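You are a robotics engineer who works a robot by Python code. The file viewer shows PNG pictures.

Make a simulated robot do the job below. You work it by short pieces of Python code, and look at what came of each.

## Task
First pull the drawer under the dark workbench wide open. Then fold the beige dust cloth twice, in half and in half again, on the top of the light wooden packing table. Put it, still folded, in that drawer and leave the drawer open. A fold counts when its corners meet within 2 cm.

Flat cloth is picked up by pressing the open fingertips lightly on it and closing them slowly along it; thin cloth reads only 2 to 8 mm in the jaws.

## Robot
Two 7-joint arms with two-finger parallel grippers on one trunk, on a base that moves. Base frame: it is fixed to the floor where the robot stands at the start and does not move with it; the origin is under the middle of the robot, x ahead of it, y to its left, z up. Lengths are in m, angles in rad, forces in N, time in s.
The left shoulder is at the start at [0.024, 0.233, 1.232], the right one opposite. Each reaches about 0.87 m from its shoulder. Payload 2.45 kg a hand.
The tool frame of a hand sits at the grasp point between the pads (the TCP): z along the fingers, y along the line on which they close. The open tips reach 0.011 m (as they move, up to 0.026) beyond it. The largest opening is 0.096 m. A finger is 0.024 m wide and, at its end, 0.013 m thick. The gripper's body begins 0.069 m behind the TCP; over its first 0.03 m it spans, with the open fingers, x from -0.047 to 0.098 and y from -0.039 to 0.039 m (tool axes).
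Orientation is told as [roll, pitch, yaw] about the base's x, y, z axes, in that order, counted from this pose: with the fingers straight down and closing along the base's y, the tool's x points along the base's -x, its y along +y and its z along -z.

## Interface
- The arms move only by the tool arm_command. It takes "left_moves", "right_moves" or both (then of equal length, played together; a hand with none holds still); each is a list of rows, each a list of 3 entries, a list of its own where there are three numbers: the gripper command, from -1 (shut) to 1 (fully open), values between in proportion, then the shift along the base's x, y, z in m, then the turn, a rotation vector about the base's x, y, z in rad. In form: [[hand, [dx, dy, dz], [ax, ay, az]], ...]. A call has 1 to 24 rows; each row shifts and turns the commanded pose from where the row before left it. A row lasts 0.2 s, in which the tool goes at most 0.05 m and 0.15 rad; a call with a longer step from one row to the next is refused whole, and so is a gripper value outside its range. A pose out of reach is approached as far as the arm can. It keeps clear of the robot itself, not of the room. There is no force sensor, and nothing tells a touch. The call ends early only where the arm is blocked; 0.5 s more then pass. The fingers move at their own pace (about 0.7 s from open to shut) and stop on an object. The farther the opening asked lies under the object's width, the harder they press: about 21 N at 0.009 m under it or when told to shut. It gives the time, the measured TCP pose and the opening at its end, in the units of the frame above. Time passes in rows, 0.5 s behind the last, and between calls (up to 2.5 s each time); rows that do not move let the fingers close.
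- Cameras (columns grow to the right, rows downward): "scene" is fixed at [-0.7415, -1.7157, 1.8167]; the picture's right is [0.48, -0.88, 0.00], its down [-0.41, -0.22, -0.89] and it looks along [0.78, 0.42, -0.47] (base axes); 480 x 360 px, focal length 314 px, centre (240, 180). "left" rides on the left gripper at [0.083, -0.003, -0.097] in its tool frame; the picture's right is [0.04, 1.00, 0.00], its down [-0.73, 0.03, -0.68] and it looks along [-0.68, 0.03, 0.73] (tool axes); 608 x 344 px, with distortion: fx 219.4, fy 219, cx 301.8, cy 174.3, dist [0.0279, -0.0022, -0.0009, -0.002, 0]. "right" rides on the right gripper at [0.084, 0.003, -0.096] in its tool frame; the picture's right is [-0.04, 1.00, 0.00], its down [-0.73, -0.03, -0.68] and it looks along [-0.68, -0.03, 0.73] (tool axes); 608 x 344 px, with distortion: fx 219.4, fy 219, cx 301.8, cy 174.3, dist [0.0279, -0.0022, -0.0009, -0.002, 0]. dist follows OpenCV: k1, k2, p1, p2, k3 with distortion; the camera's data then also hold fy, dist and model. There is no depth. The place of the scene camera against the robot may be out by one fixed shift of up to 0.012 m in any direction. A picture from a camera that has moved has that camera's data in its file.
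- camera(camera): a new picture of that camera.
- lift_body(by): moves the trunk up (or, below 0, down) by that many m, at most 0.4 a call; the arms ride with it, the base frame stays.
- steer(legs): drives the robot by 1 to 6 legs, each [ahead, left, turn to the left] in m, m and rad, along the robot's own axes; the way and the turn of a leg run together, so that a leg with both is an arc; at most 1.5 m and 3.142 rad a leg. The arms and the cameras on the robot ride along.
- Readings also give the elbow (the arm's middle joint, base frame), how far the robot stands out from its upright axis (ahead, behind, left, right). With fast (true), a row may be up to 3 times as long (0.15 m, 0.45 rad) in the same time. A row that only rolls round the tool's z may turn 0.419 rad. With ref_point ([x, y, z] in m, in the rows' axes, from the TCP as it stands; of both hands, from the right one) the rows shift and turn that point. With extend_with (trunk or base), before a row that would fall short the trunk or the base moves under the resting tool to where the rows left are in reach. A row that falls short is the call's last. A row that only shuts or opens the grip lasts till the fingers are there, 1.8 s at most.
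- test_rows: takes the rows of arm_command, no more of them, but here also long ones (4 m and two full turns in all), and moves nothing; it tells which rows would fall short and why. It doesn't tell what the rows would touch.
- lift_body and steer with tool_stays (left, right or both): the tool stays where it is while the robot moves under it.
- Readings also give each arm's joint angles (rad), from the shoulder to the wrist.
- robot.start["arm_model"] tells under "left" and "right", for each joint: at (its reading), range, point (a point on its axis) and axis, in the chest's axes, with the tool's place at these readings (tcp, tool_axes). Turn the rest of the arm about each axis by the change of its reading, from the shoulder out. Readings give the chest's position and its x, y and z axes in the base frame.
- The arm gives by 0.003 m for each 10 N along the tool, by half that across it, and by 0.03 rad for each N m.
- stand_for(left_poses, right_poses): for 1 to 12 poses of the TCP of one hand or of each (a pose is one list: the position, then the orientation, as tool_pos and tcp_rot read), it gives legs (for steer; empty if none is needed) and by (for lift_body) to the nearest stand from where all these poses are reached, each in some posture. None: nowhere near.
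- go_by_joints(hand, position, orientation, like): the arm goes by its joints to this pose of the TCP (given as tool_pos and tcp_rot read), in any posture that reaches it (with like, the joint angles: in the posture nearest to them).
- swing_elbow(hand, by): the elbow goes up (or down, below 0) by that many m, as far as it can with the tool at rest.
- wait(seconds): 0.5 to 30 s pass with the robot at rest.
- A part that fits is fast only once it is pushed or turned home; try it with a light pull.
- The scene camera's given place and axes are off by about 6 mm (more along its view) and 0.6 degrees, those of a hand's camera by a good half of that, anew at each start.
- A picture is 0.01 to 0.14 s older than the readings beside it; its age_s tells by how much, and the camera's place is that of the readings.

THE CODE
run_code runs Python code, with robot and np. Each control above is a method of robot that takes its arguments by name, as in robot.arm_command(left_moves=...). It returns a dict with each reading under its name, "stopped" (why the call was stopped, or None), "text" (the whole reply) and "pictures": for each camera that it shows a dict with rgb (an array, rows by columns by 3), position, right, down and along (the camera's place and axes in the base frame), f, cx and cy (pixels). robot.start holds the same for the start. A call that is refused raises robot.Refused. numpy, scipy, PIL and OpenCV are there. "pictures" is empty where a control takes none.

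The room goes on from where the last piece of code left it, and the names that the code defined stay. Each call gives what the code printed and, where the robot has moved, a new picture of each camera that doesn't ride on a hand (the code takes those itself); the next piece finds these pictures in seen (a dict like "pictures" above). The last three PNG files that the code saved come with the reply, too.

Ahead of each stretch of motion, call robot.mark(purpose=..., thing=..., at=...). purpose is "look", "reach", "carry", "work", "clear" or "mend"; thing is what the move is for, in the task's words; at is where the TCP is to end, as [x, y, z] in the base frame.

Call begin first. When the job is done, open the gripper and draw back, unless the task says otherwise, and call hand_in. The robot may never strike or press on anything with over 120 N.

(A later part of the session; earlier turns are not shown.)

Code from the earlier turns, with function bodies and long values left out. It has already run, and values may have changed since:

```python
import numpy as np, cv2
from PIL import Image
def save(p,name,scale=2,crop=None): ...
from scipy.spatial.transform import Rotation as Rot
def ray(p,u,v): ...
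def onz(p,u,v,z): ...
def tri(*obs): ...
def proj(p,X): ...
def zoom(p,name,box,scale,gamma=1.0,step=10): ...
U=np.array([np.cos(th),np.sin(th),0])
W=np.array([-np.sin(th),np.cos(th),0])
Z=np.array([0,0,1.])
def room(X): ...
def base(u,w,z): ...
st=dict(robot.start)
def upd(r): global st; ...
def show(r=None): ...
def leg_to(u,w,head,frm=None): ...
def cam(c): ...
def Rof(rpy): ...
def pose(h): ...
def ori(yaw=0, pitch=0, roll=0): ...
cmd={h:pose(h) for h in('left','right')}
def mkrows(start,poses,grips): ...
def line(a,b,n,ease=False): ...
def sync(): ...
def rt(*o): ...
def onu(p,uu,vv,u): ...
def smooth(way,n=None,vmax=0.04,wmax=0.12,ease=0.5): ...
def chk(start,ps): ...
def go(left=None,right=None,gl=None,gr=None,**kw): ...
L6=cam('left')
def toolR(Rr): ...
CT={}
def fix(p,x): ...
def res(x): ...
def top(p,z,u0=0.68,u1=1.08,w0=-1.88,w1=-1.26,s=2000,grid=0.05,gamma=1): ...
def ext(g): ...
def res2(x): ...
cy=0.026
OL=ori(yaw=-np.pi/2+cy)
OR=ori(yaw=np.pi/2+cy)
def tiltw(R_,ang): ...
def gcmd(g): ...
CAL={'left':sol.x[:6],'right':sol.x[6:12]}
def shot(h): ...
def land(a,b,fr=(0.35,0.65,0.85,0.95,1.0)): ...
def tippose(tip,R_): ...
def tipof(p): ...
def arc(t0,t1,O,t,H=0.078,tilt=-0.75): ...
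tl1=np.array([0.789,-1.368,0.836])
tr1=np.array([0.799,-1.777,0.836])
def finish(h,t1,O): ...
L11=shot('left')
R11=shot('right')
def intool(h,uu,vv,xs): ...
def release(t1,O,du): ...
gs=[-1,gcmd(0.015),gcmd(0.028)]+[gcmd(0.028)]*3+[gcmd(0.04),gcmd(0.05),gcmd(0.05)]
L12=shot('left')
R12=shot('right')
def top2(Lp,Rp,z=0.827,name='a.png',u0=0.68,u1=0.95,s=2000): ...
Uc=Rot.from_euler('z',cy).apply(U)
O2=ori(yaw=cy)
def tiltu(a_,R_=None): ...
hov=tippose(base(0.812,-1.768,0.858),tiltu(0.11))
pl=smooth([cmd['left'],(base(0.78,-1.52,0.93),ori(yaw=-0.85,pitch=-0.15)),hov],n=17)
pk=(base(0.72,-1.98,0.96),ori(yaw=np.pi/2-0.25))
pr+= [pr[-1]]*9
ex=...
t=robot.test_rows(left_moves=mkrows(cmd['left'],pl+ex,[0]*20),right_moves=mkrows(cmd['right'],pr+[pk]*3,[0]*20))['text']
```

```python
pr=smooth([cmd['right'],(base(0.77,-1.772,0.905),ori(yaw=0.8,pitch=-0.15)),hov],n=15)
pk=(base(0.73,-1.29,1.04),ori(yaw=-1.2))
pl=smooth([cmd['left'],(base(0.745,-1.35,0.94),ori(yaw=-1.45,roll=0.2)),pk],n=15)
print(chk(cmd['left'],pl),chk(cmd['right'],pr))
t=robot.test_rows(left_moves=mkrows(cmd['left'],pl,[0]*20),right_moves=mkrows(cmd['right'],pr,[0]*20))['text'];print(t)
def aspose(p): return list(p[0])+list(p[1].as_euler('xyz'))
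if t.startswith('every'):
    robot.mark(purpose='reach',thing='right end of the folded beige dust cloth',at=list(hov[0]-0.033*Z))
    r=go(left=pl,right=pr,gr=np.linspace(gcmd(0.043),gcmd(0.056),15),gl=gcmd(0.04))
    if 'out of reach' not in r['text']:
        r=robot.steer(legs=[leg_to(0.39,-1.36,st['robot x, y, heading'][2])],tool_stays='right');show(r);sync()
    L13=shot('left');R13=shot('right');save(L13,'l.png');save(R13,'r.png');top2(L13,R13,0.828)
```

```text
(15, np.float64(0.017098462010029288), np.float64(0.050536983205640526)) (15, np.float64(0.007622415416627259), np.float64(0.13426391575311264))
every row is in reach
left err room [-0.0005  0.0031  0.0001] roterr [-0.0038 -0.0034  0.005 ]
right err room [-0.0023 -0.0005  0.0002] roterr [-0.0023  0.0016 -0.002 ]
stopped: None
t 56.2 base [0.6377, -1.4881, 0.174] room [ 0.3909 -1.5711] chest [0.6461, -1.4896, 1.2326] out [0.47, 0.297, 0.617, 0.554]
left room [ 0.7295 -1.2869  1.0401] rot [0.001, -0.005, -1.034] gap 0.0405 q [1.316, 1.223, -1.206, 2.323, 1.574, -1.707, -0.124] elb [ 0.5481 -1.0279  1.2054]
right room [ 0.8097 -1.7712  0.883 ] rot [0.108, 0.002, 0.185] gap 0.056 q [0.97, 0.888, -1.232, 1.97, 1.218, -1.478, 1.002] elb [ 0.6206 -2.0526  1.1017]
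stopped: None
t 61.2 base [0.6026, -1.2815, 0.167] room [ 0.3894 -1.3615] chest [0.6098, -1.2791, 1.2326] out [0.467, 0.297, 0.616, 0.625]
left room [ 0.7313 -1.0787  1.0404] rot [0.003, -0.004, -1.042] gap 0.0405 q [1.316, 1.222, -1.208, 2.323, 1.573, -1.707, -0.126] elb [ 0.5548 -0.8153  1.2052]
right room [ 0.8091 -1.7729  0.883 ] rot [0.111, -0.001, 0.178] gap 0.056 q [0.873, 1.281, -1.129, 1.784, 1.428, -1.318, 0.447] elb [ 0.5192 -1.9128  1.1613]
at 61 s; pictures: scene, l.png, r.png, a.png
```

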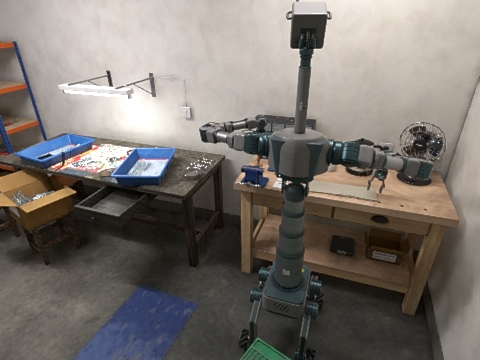

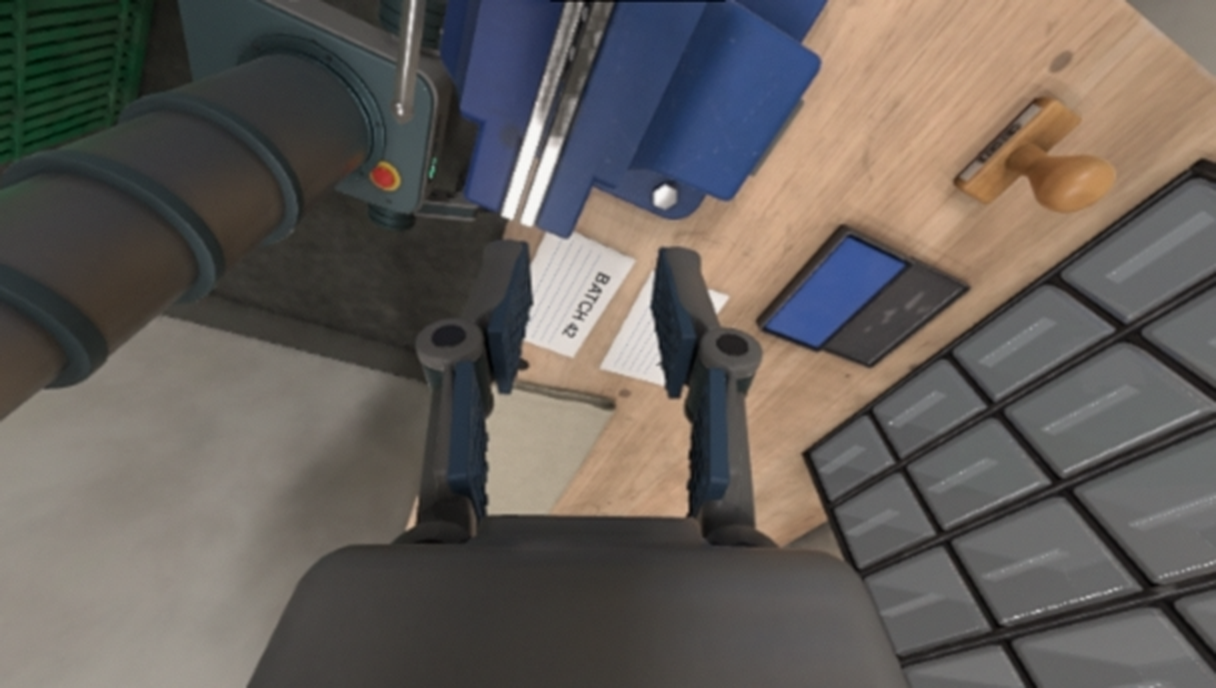

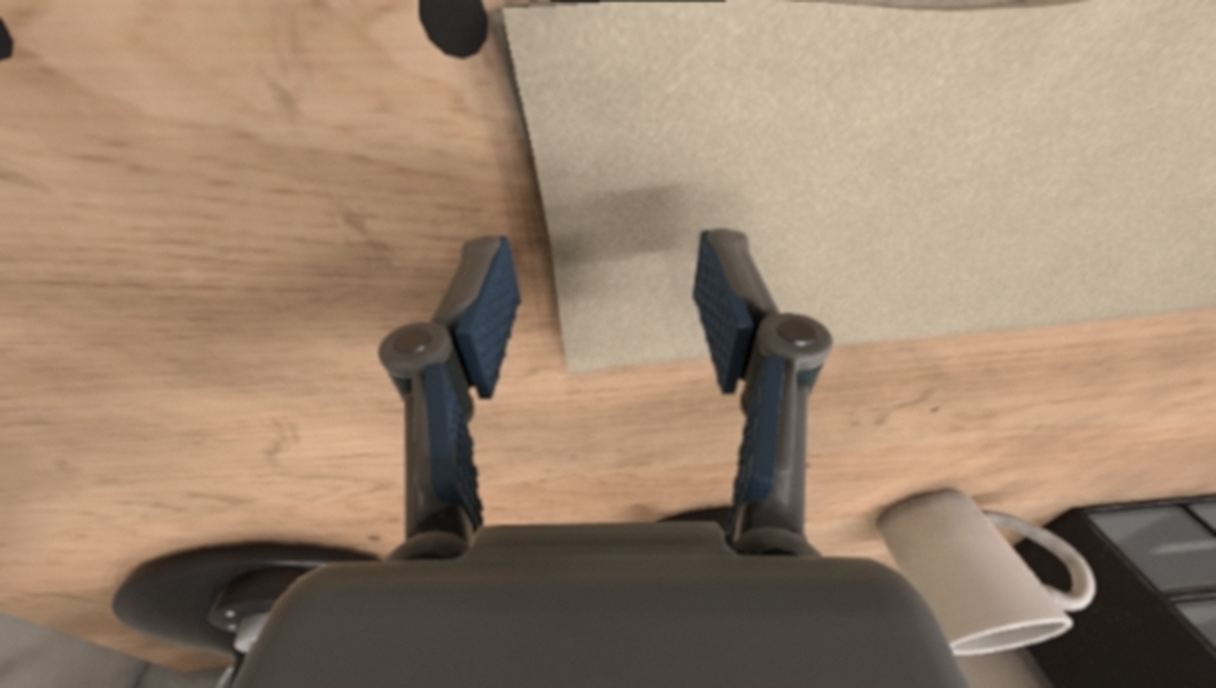

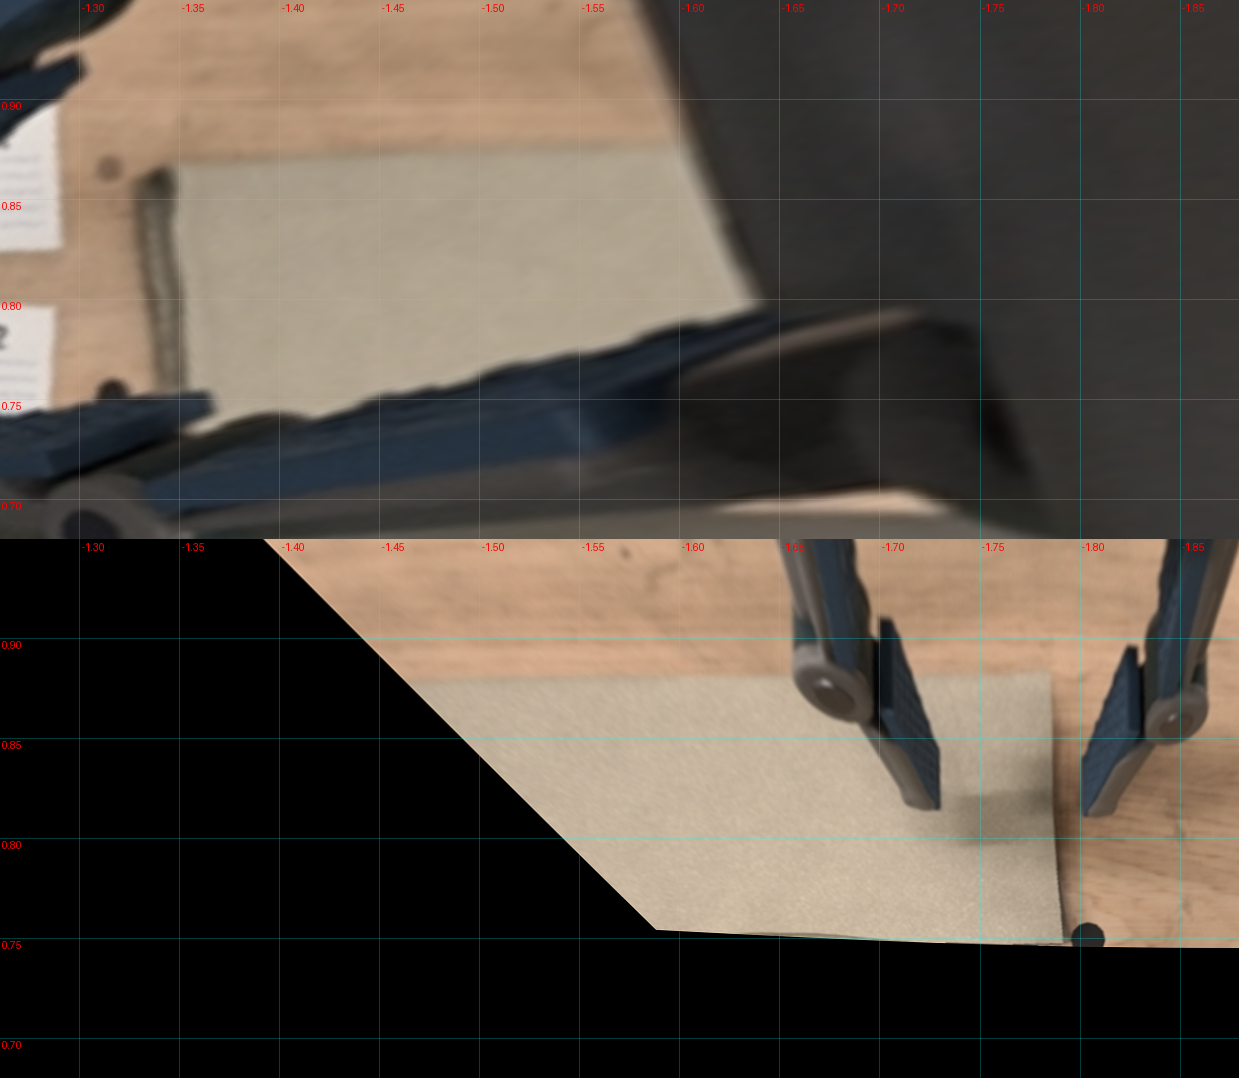

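```python
def anch(Pin,gap,a_,side=1,O=None):
    """pose with the inner pad's tip at Pin; side=+1: inner finger is the left one"""
    R_=tiltu(a_,O);y=R_.apply([0,1.,0]);z=R_.apply([0,0,-1.])
    return (np.asarray(Pin)-side*gap/2*y-ext(gap)*z,R_)
Pin=base(0.811,-1.739,0.825)
g0=anch(Pin,0.056,0.115)
r=go(right=land(cmd['right'],g0),gr=gcmd(0.056))
R14=shot('right');zoom(R14,'r.png',(180,20,420,220),5)
```

```text
right err room [-0.0004  0.0016  0.0029] roterr [-0.0079 -0.0015 -0.002 ]
stopped: None
t 62.4 base [0.6027, -1.2815, 0.167] room [ 0.3895 -1.3615] chest [0.6099, -1.2791, 1.2326] out [0.47, 0.297, 0.616, 0.618]
left room [ 0.7309 -1.0785  1.0406] rot [0.003, -0.004, -1.042] gap 0.0405 q [1.316, 1.222, -1.208, 2.323, 1.573, -1.707, -0.126] elb [ 0.5548 -0.8153  1.2052]
right room [ 0.8114 -1.7679  0.848 ] rot [0.107, 0.0, 0.185] gap 0.0566 q [0.827, 1.229, -1.15, 1.724, 1.382, -1.262, 0.433] elb [ 0.5278 -1.9057  1.1429]
at 62 s; pictures: scene, r.png
```

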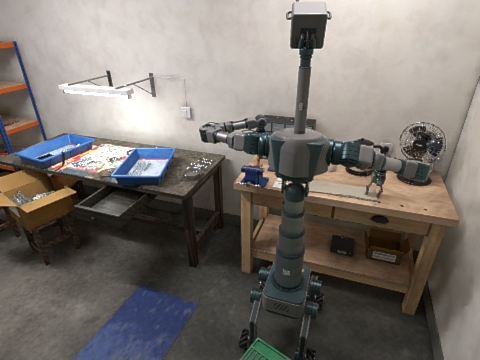

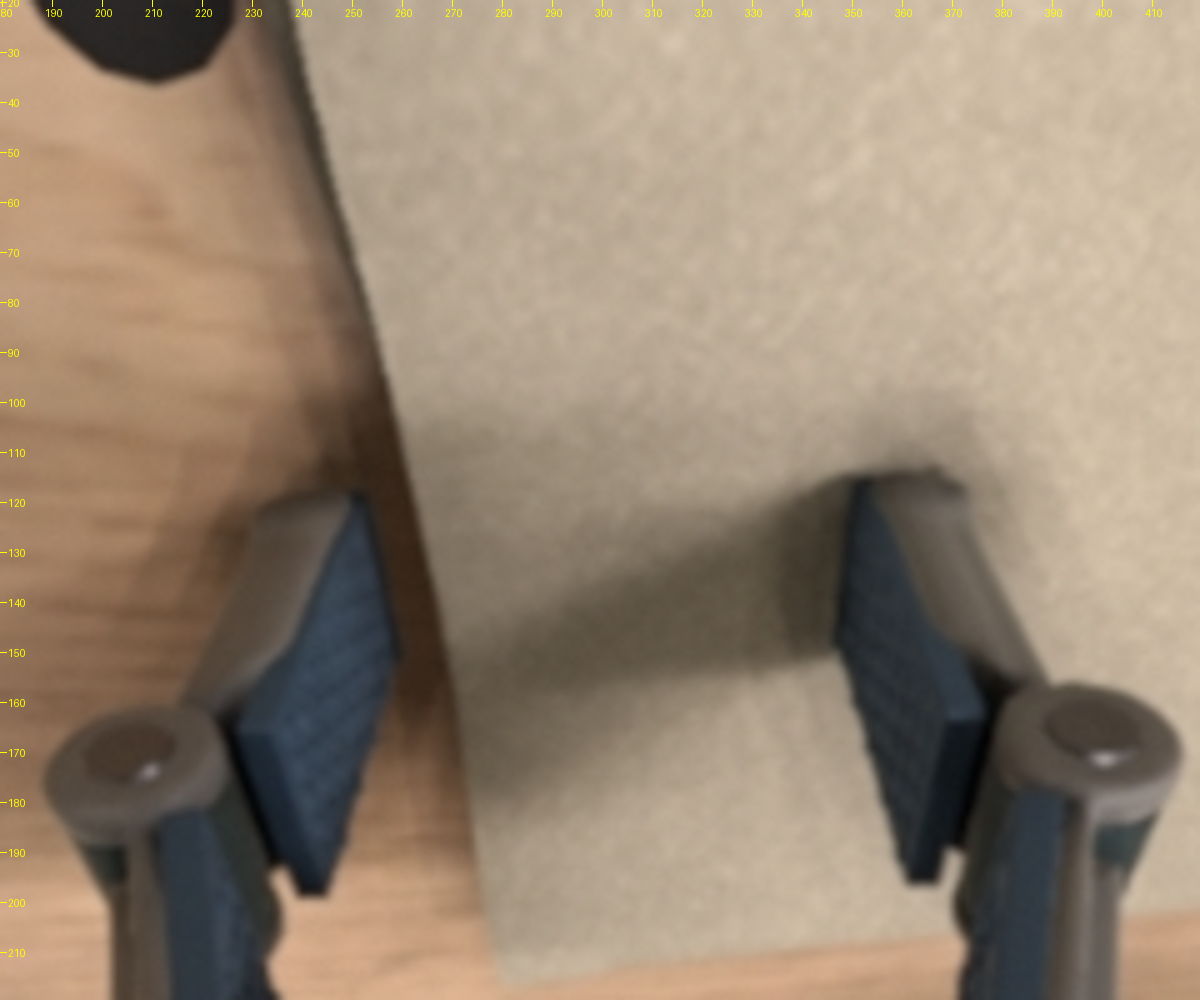

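```python
Pin=base(0.811,-1.739,0.824)
gaps=[0.0525,0.049,0.045,0.041,0.037,0.033,0.029,0.025,0.021,0.017,0.013]
ps=[anch(Pin,g_,min(0.26,np.arcsin(0.0059/(g_+0.009)))) for g_ in gaps]
ps.append((ps[-1][0]+0.0005*Z,ps[-1][1]))
r=go(right=ps,gr=[gcmd(g_) for g_ in gaps]+[-1])
R15=shot('right');zoom(R15,'r.png',(200,0,400,220),5,0.8);save(R15,'a.png');L15=shot('left');save(L15,'l.png')
```

```text
right err room [-0.001   0.0004  0.0009] roterr [ 0.0015 -0.0028  0.001 ]
stopped: None
t 65.4 base [0.6026, -1.2815, 0.167] room [ 0.3894 -1.3615] chest [0.6103, -1.2792, 1.2325] out [0.467, 0.297, 0.616, 0.619]
left room [ 0.7313 -1.0786  1.0404] rot [0.003, -0.004, -1.042] gap 0.0405 q [1.316, 1.222, -1.208, 2.321, 1.573, -1.707, -0.126] elb [ 0.5548 -0.8153  1.2052]
right room [ 0.8103 -1.7515  0.849 ] rot [0.261, -0.003, 0.188] gap 0.0087 q [0.791, 1.239, -1.114, 1.696, 1.543, -1.199, 0.335] elb [ 0.5229 -1.9082  1.1458]
at 65 s; pictures: scene, r.png, a.png, l.png
```

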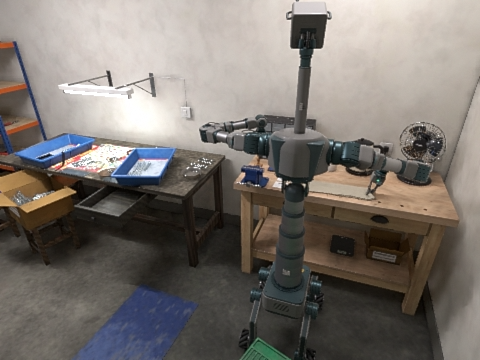

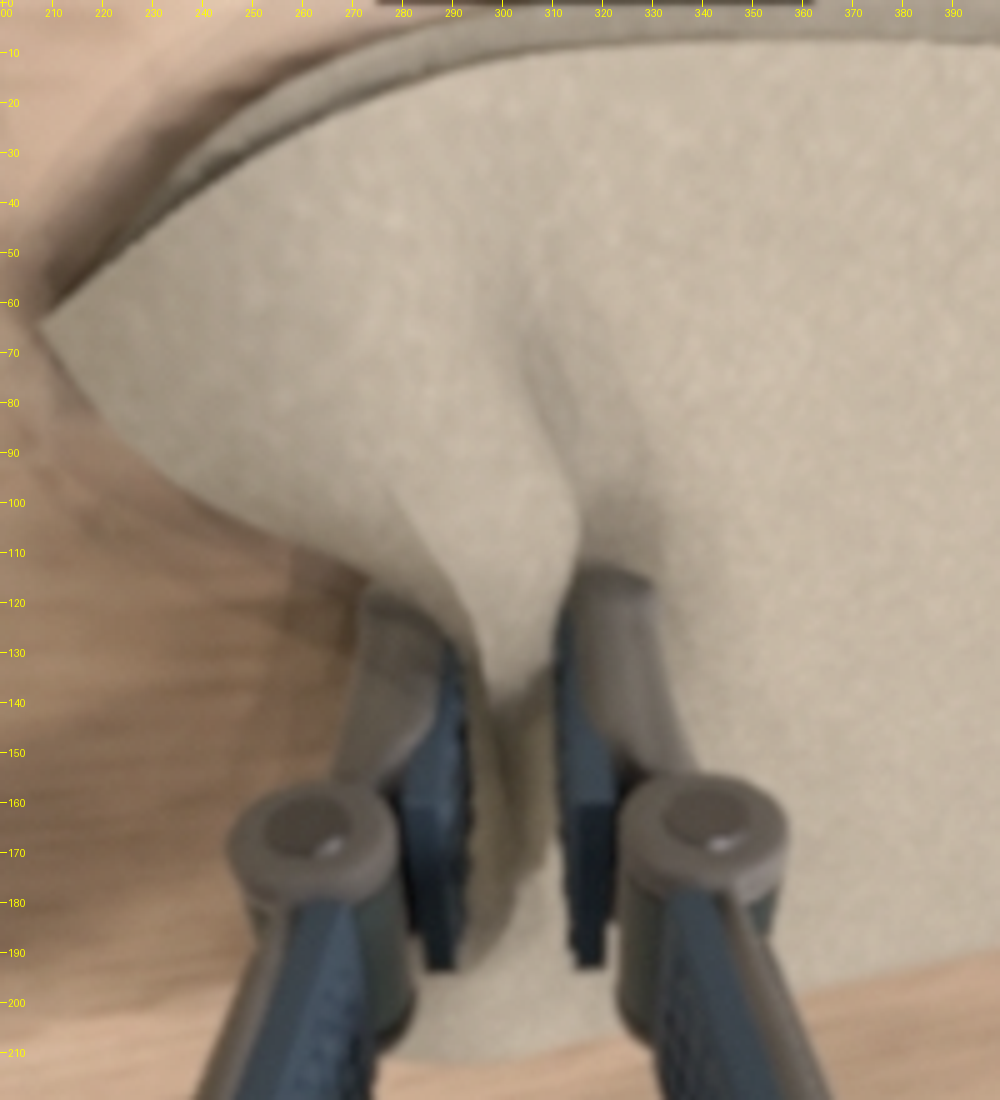

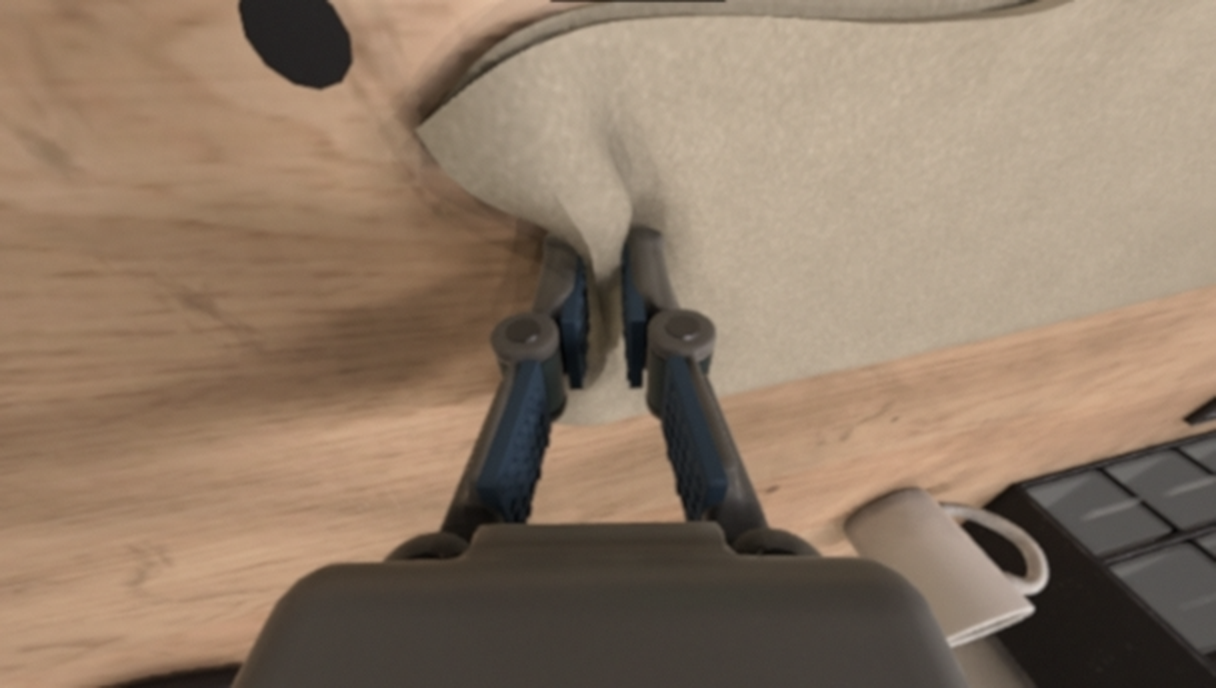

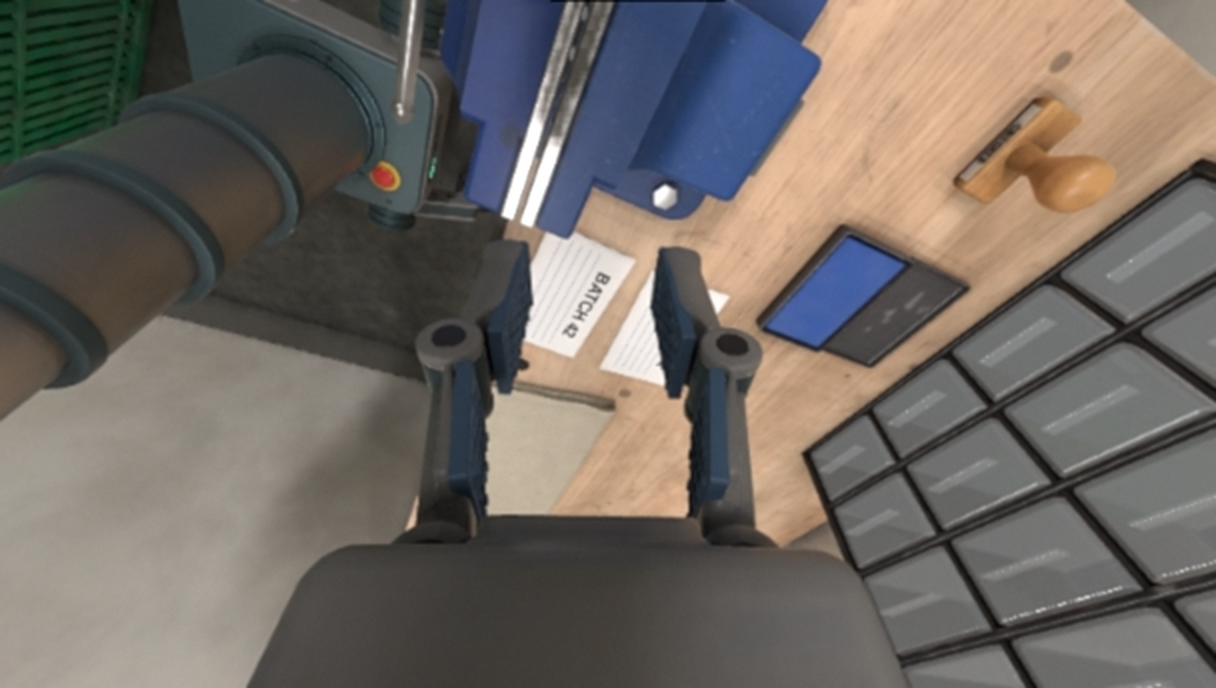

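```python
t0=room(tipof(cmd['right']));t1=np.array([0.803,-1.392,0.842]);print(t0)
def arc2(t,H=0.15):
    p=t0+(t1-t0)*t;p[2]+=H*np.sin(np.pi*t)**0.9
    return tippose(base(*p),tiltu(0.26+(-0.75-0.26)*min(1,t*1.1)))
ts=[0.008,0.025,0.06,0.105,0.16,0.22,0.28,0.33,0.36]
rest=[0.45,0.55,0.65,0.75,0.85,0.95,1]
t=robot.test_rows(right_moves=mkrows(cmd['right'],[arc2(x) for x in ts+rest],[-1]*16))['text'];print(t)
robot.mark(purpose='work',thing='fold the beige dust cloth in half again',at=list(arc2(1)[0]))
r=go(right=[arc2(x) for x in ts],gr=-1)
R16=shot('right');save(R16,'r.png');zoom(cam('scene'),'a.png',(290,130,400,220),9)
```

```text
[ 0.8112 -1.7456  0.8239]
every row is in reach
right err room [ 0.0007  0.0012 -0.0006] roterr [ 0.0022  0.0045 -0.    ]
stopped: None
t 67.7 base [0.6026, -1.2815, 0.167] room [ 0.3894 -1.3615] chest [0.6101, -1.2792, 1.2339] out [0.468, 0.297, 0.617, 0.564]
left room [ 0.7326 -1.0773  1.0399] rot [0.001, -0.004, -1.044] gap 0.0405 q [1.314, 1.223, -1.21, 2.323, 1.569, -1.705, -0.124] elb [ 0.5515 -0.8182  1.2057]
right room [ 0.8089 -1.6136  0.9917] rot [-0.137, 0.004, 0.187] gap 0.0084 q [1.215, 0.935, -1.227, 2.065, 1.326, -1.827, 1.042] elb [ 0.6303 -1.8511  1.1596]
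at 68 s; pictures: scene, r.png, a.png
```

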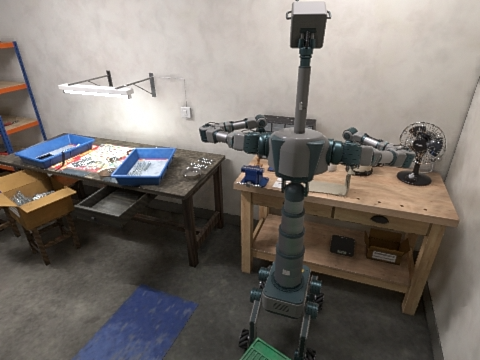

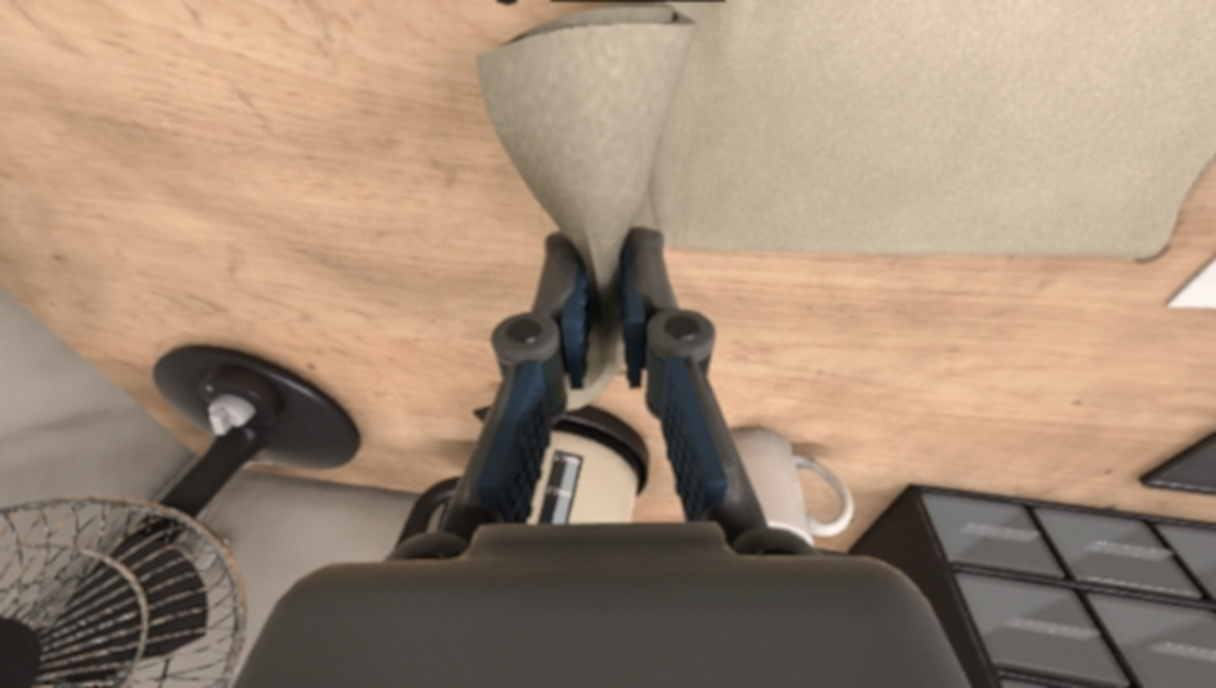

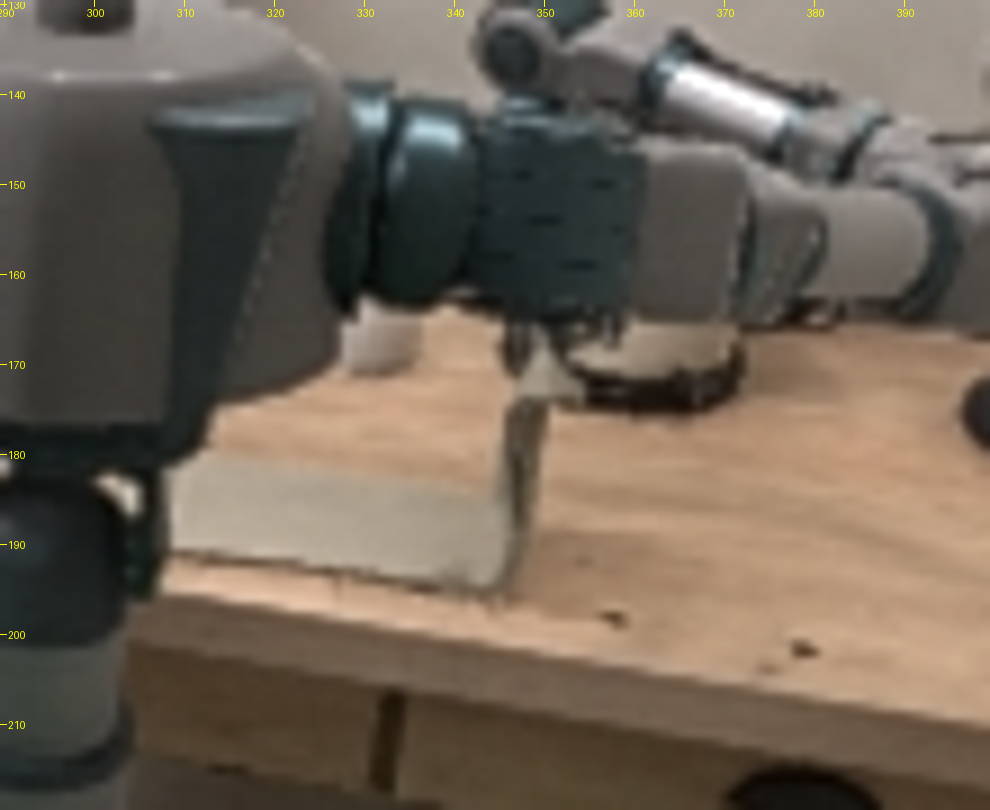

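```python
L6c=fix(L6,CAL['left'])
zoom(L6c,'a.png',(440,0,608,170),6,0.7);zoom(L15,'b.png',(190,0,430,220),5,0.7)
print('bolt',rt((L6c,484,117),(L15,332,98)))
print('anvil right-back top',rt((L6c,520,149),(L15,365,99)))
print('left end crease',room(onz(R16,578,127,0.829)),'left edge',room(onz(R16,606,80,0.827)),'crease mid',room(onz(R16,340,123,0.829)))
```

```text
bolt (array([ 0.7975, -1.1058,  0.8364]), [0.0009, 0.0009])
anvil right-back top (array([ 0.8181, -1.0741,  0.8864]), [0.0007, 0.0007])
left end crease [ 0.8676 -1.3346  0.829 ] left edge [ 0.8193 -1.3471  0.827 ] crease mid [ 0.8787 -1.5883  0.829 ]
at 68 s; pictures: a.png, b.png
```

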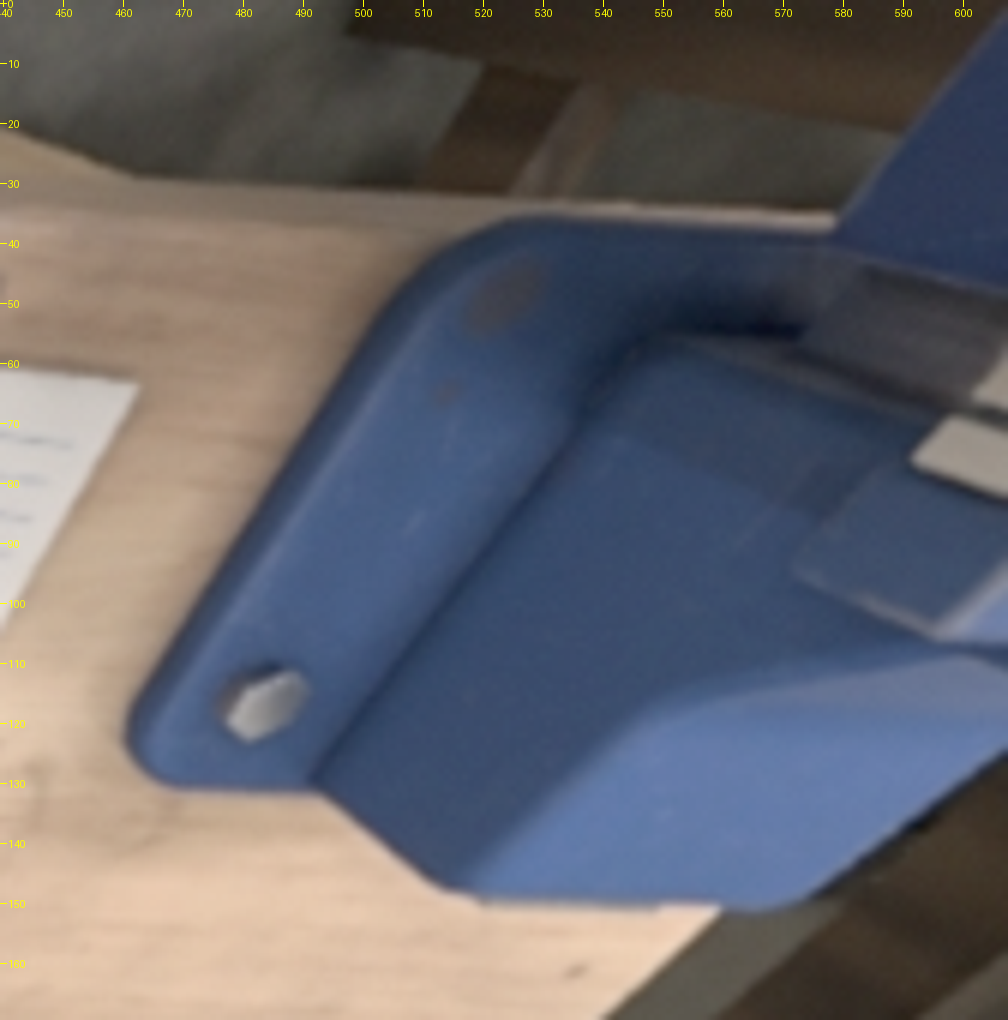

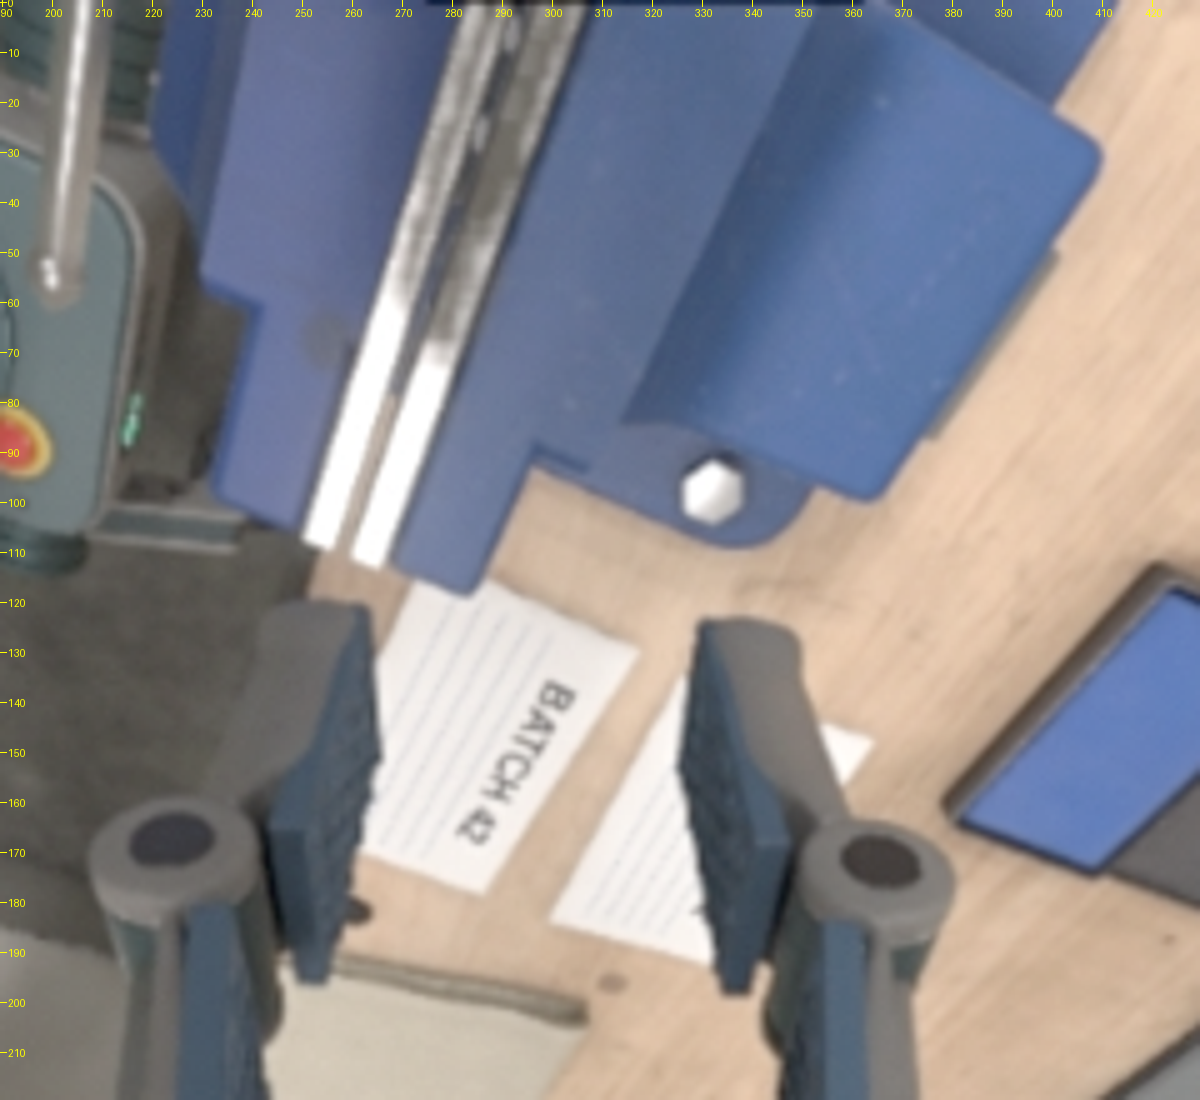

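```python
t1=np.array([0.801,-1.396,0.844])
TL2=-1.0
def arc2(t,H=0.15):
    p=t0+(t1-t0)*t;p[2]+=H*np.sin(np.pi*t)**0.9
    return tippose(base(*p),tiltu(-0.14+(TL2+0.14)*min(1,(t-0.36)/0.58)))
ts=[0.39,0.44,0.51,0.58,0.65,0.72,0.79,0.85,0.90,0.94,0.97,0.99,1.0]
ps=[arc2(x) for x in ts];print(chk(cmd['right'],ps))
ex=[tippose(base(0.80,-1.36,0.856),tiltu(-0.9)),tippose(base(0.80,-1.33,0.87),tiltu(-0.7))]
t=robot.test_rows(right_moves=mkrows(cmd['right'],ps+ex,[-1]*16))['text'];print(t)
if t.startswith('every'):
    r=go(right=ps,gr=-1)
    R17=shot('right');L17=shot('left');save(R17,'r.png');save(L17,'l.png');zoom(cam('scene'),'a.png',(260,130,370,220),9)
```

```text
(13, np.float64(0.03463454632839984), np.float64(0.10379310344827601))
every row is in reach
right err room [-0.0004  0.0019  0.0003] roterr [-0.0045  0.0022  0.    ]
stopped: None
t 71.7 base [0.6026, -1.2815, 0.167] room [ 0.3894 -1.3615] chest [0.6117, -1.2742, 1.2316] out [0.456, 0.297, 0.619, 0.3]
left room [ 0.7327 -1.0768  1.0399] rot [0.001, -0.006, -1.042] gap 0.0405 q [1.321, 1.215, -1.204, 2.327, 1.578, -1.714, -0.115] elb [ 0.5557 -0.8147  1.2028]
right room [ 0.8    -1.3731  0.8578] rot [-1.004, 0.003, 0.187] gap 0.0081 q [1.382, -0.332, -2.224, 1.045, 1.525, -1.957, 1.405] elb [ 0.7211 -1.4578  1.1479]
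at 72 s; pictures: scene, r.png, l.png, a.png
```

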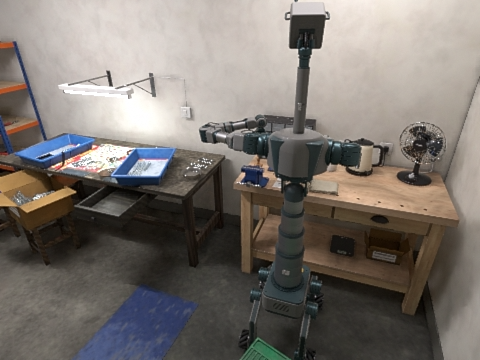

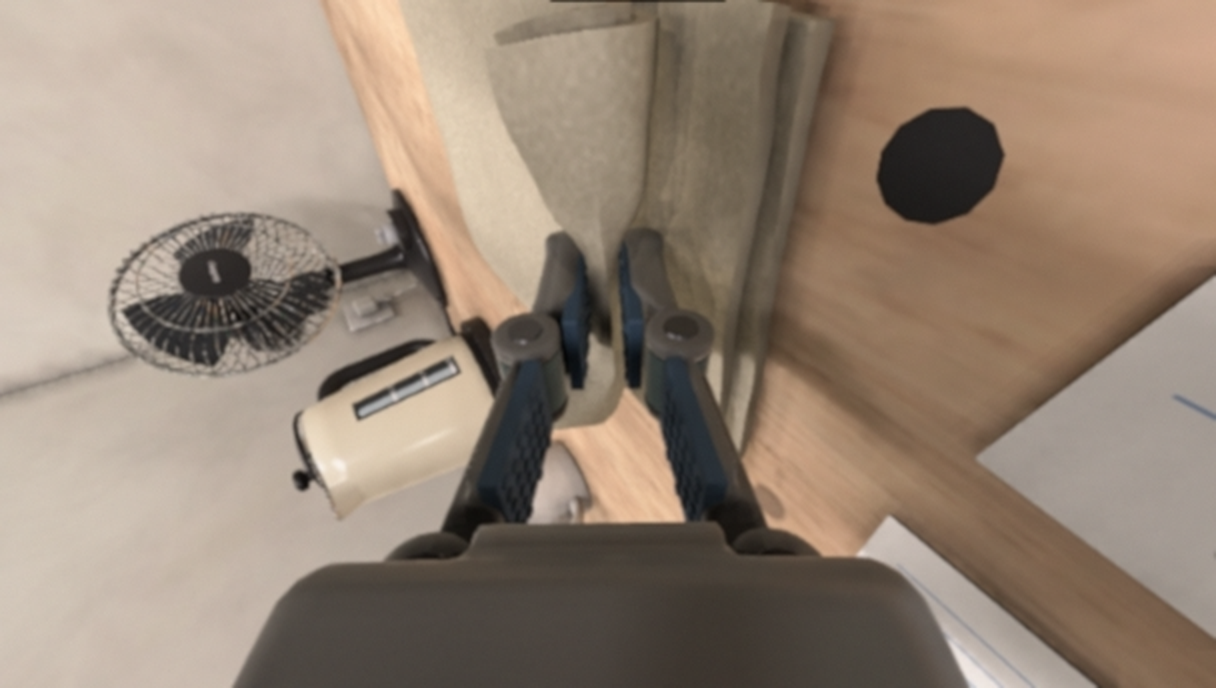

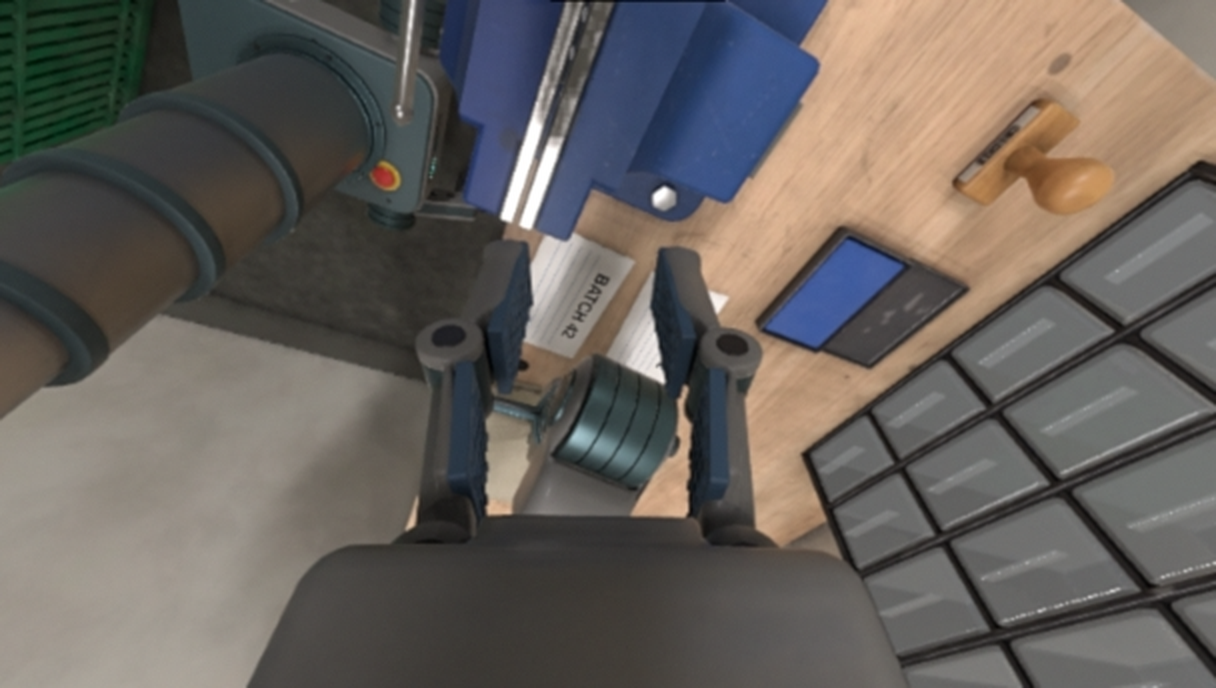

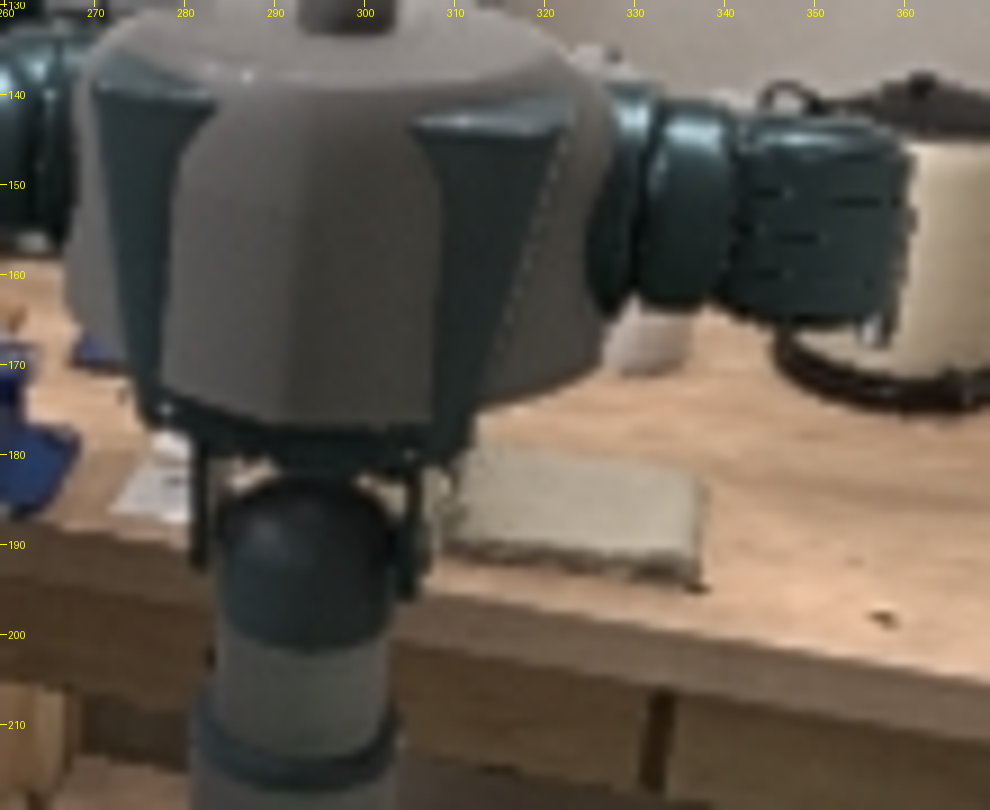

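```python
zoom(R17,'r.png',(180,0,440,240),5,0.7)
S17=cam('scene')
print('scene crease front',room(onz(S17,337,193.5,0.828)),'hole',room(onz(S17,357.5,198.2,0.8205)),'right hole',room(onz(S17,378.7,201.7,0.8205)),'hole under crease',room(onz(S17,337,194.8,0.8205)))
print('lower corner',room(onz(R17,416,9,0.8245)),'upper',room(onz(R17,392,5,0.828)),'hole',room(onz(R17,470,82.5,0.8205)), 'edge mid',room(onz(R17,388,150,0.8245)),room(onz(R17,376,150,0.828)))
print('tips',room(tipof(pose('right'))))
print(proj(R17,[base(0.745,-1.40,0.835),base(0.745,-1.45,0.835),base(0.745,-1.55,0.835),base(0.875,-1.40,0.835),base(0.875,-1.45,0.835),base(0.875,-1.57,0.835),base(0.80,-1.57,0.835)]))
```

```text
scene crease front [ 0.7988 -1.5863  0.828 ] hole [ 0.7947 -1.7093  0.8205] right hole [ 0.7938 -1.8306  0.8205] hole under crease [ 0.7958 -1.5875  0.8205]
lower corner [ 0.737  -1.3529  0.8245] upper [ 0.7363 -1.36    0.828 ] hole [ 0.7538 -1.3286  0.8205] edge mid [ 0.791  -1.3464  0.8245] [ 0.7921 -1.3505  0.828 ]
tips [ 0.8005 -1.3942  0.8444]
[[309.1053  20.3722]
 [262.7522   6.3544]
 [212.8329  -9.1162]
 [308.6565 197.7482]
 [281.6001 166.1991]
 [238.8275 116.4309]
 [223.3365  55.1987]]
at 72 s; pictures: r.png
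```

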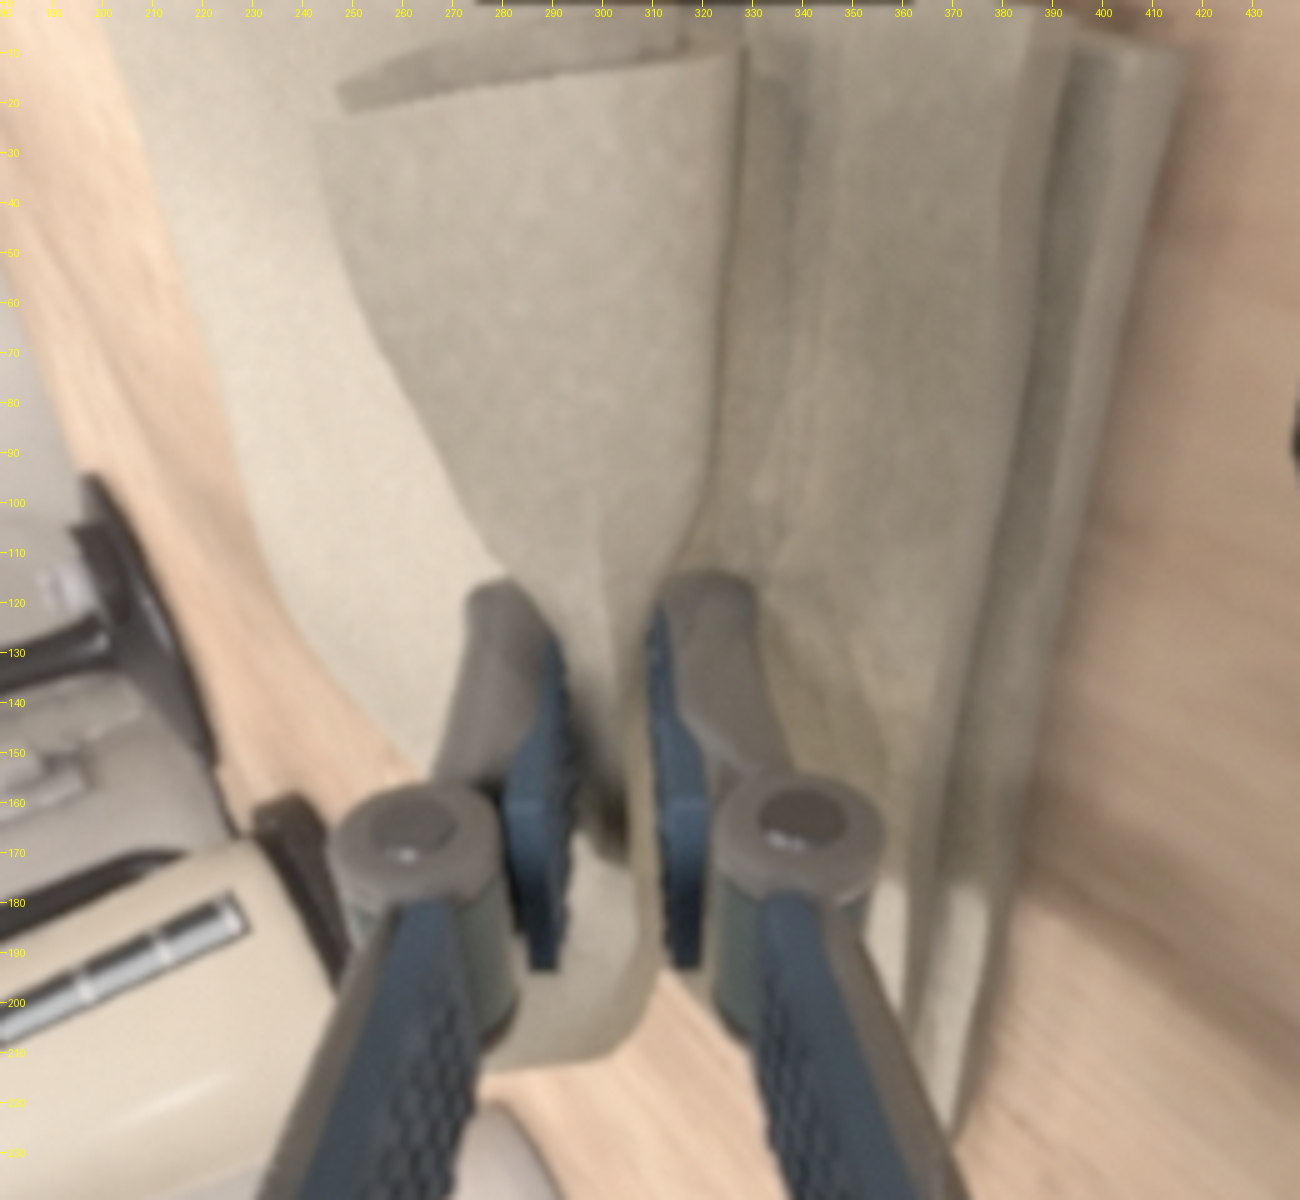

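```python
tb=room(tipof(cmd['right']))
seq=[(0,0.004,-1.0),(0.002,0.009,-1.0),(0.012,0.010,-0.97),(0.028,0.011,-0.90),(0.046,0.014,-0.80),(0.062,0.022,-0.68),(0.074,0.036,-0.55),(0.080,0.052,-0.42),(0.082,0.064,-0.32),(0.082,0.069,-0.28)]
ps=[tippose(base(tb[0]-0.026*a_,tb[1]+a_,tb[2]+b_),tiltu(c_)) for a_,b_,c_ in seq]
gs=[gcmd(0.018),gcmd(0.03)]+[gcmd(0.03)]*4+[gcmd(0.04),gcmd(0.05),gcmd(0.06),gcmd(0.06)]
t=robot.test_rows(right_moves=mkrows(cmd['right'],ps,gs))['text'];print(t,chk(cmd['right'],ps))
if t.startswith('every'):
    robot.mark(purpose='clear',thing='beige dust cloth',at=list(ps[-1][0]))
    r=go(right=ps,gr=gs)
    R18=shot('right');L18=shot('left');save(R18,'r.png');save(L18,'l.png');top(R18,0.832,u0=0.68,u1=0.95,w0=-1.65,s=3000).save('a.png')
```

```text
every row is in reach (10, np.float64(0.018423524296427025), np.float64(0.13000000000000012))
right err room [-0.0007  0.0012 -0.002 ] roterr [-0.0074  0.0016  0.003 ]
stopped: None
t 74.1 base [0.6026, -1.2815, 0.167] room [ 0.3894 -1.3615] chest [0.6117, -1.2749, 1.2332] out [0.455, 0.297, 0.619, 0.29]
left room [ 0.7327 -1.077   1.0399] rot [0.001, -0.006, -1.042] gap 0.0405 q [1.316, 1.218, -1.21, 2.327, 1.569, -1.707, -0.117] elb [ 0.5546 -0.8152  1.2063]
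right room [ 0.798  -1.3059  0.935 ] rot [-0.287, 0.003, 0.19] gap 0.0597 q [1.581, -0.021, -1.85, 1.529, 1.56, -1.576, 1.529] elb [ 0.7571 -1.5532  1.2246]
at 74 s; pictures: scene, r.png, l.png, a.png
```

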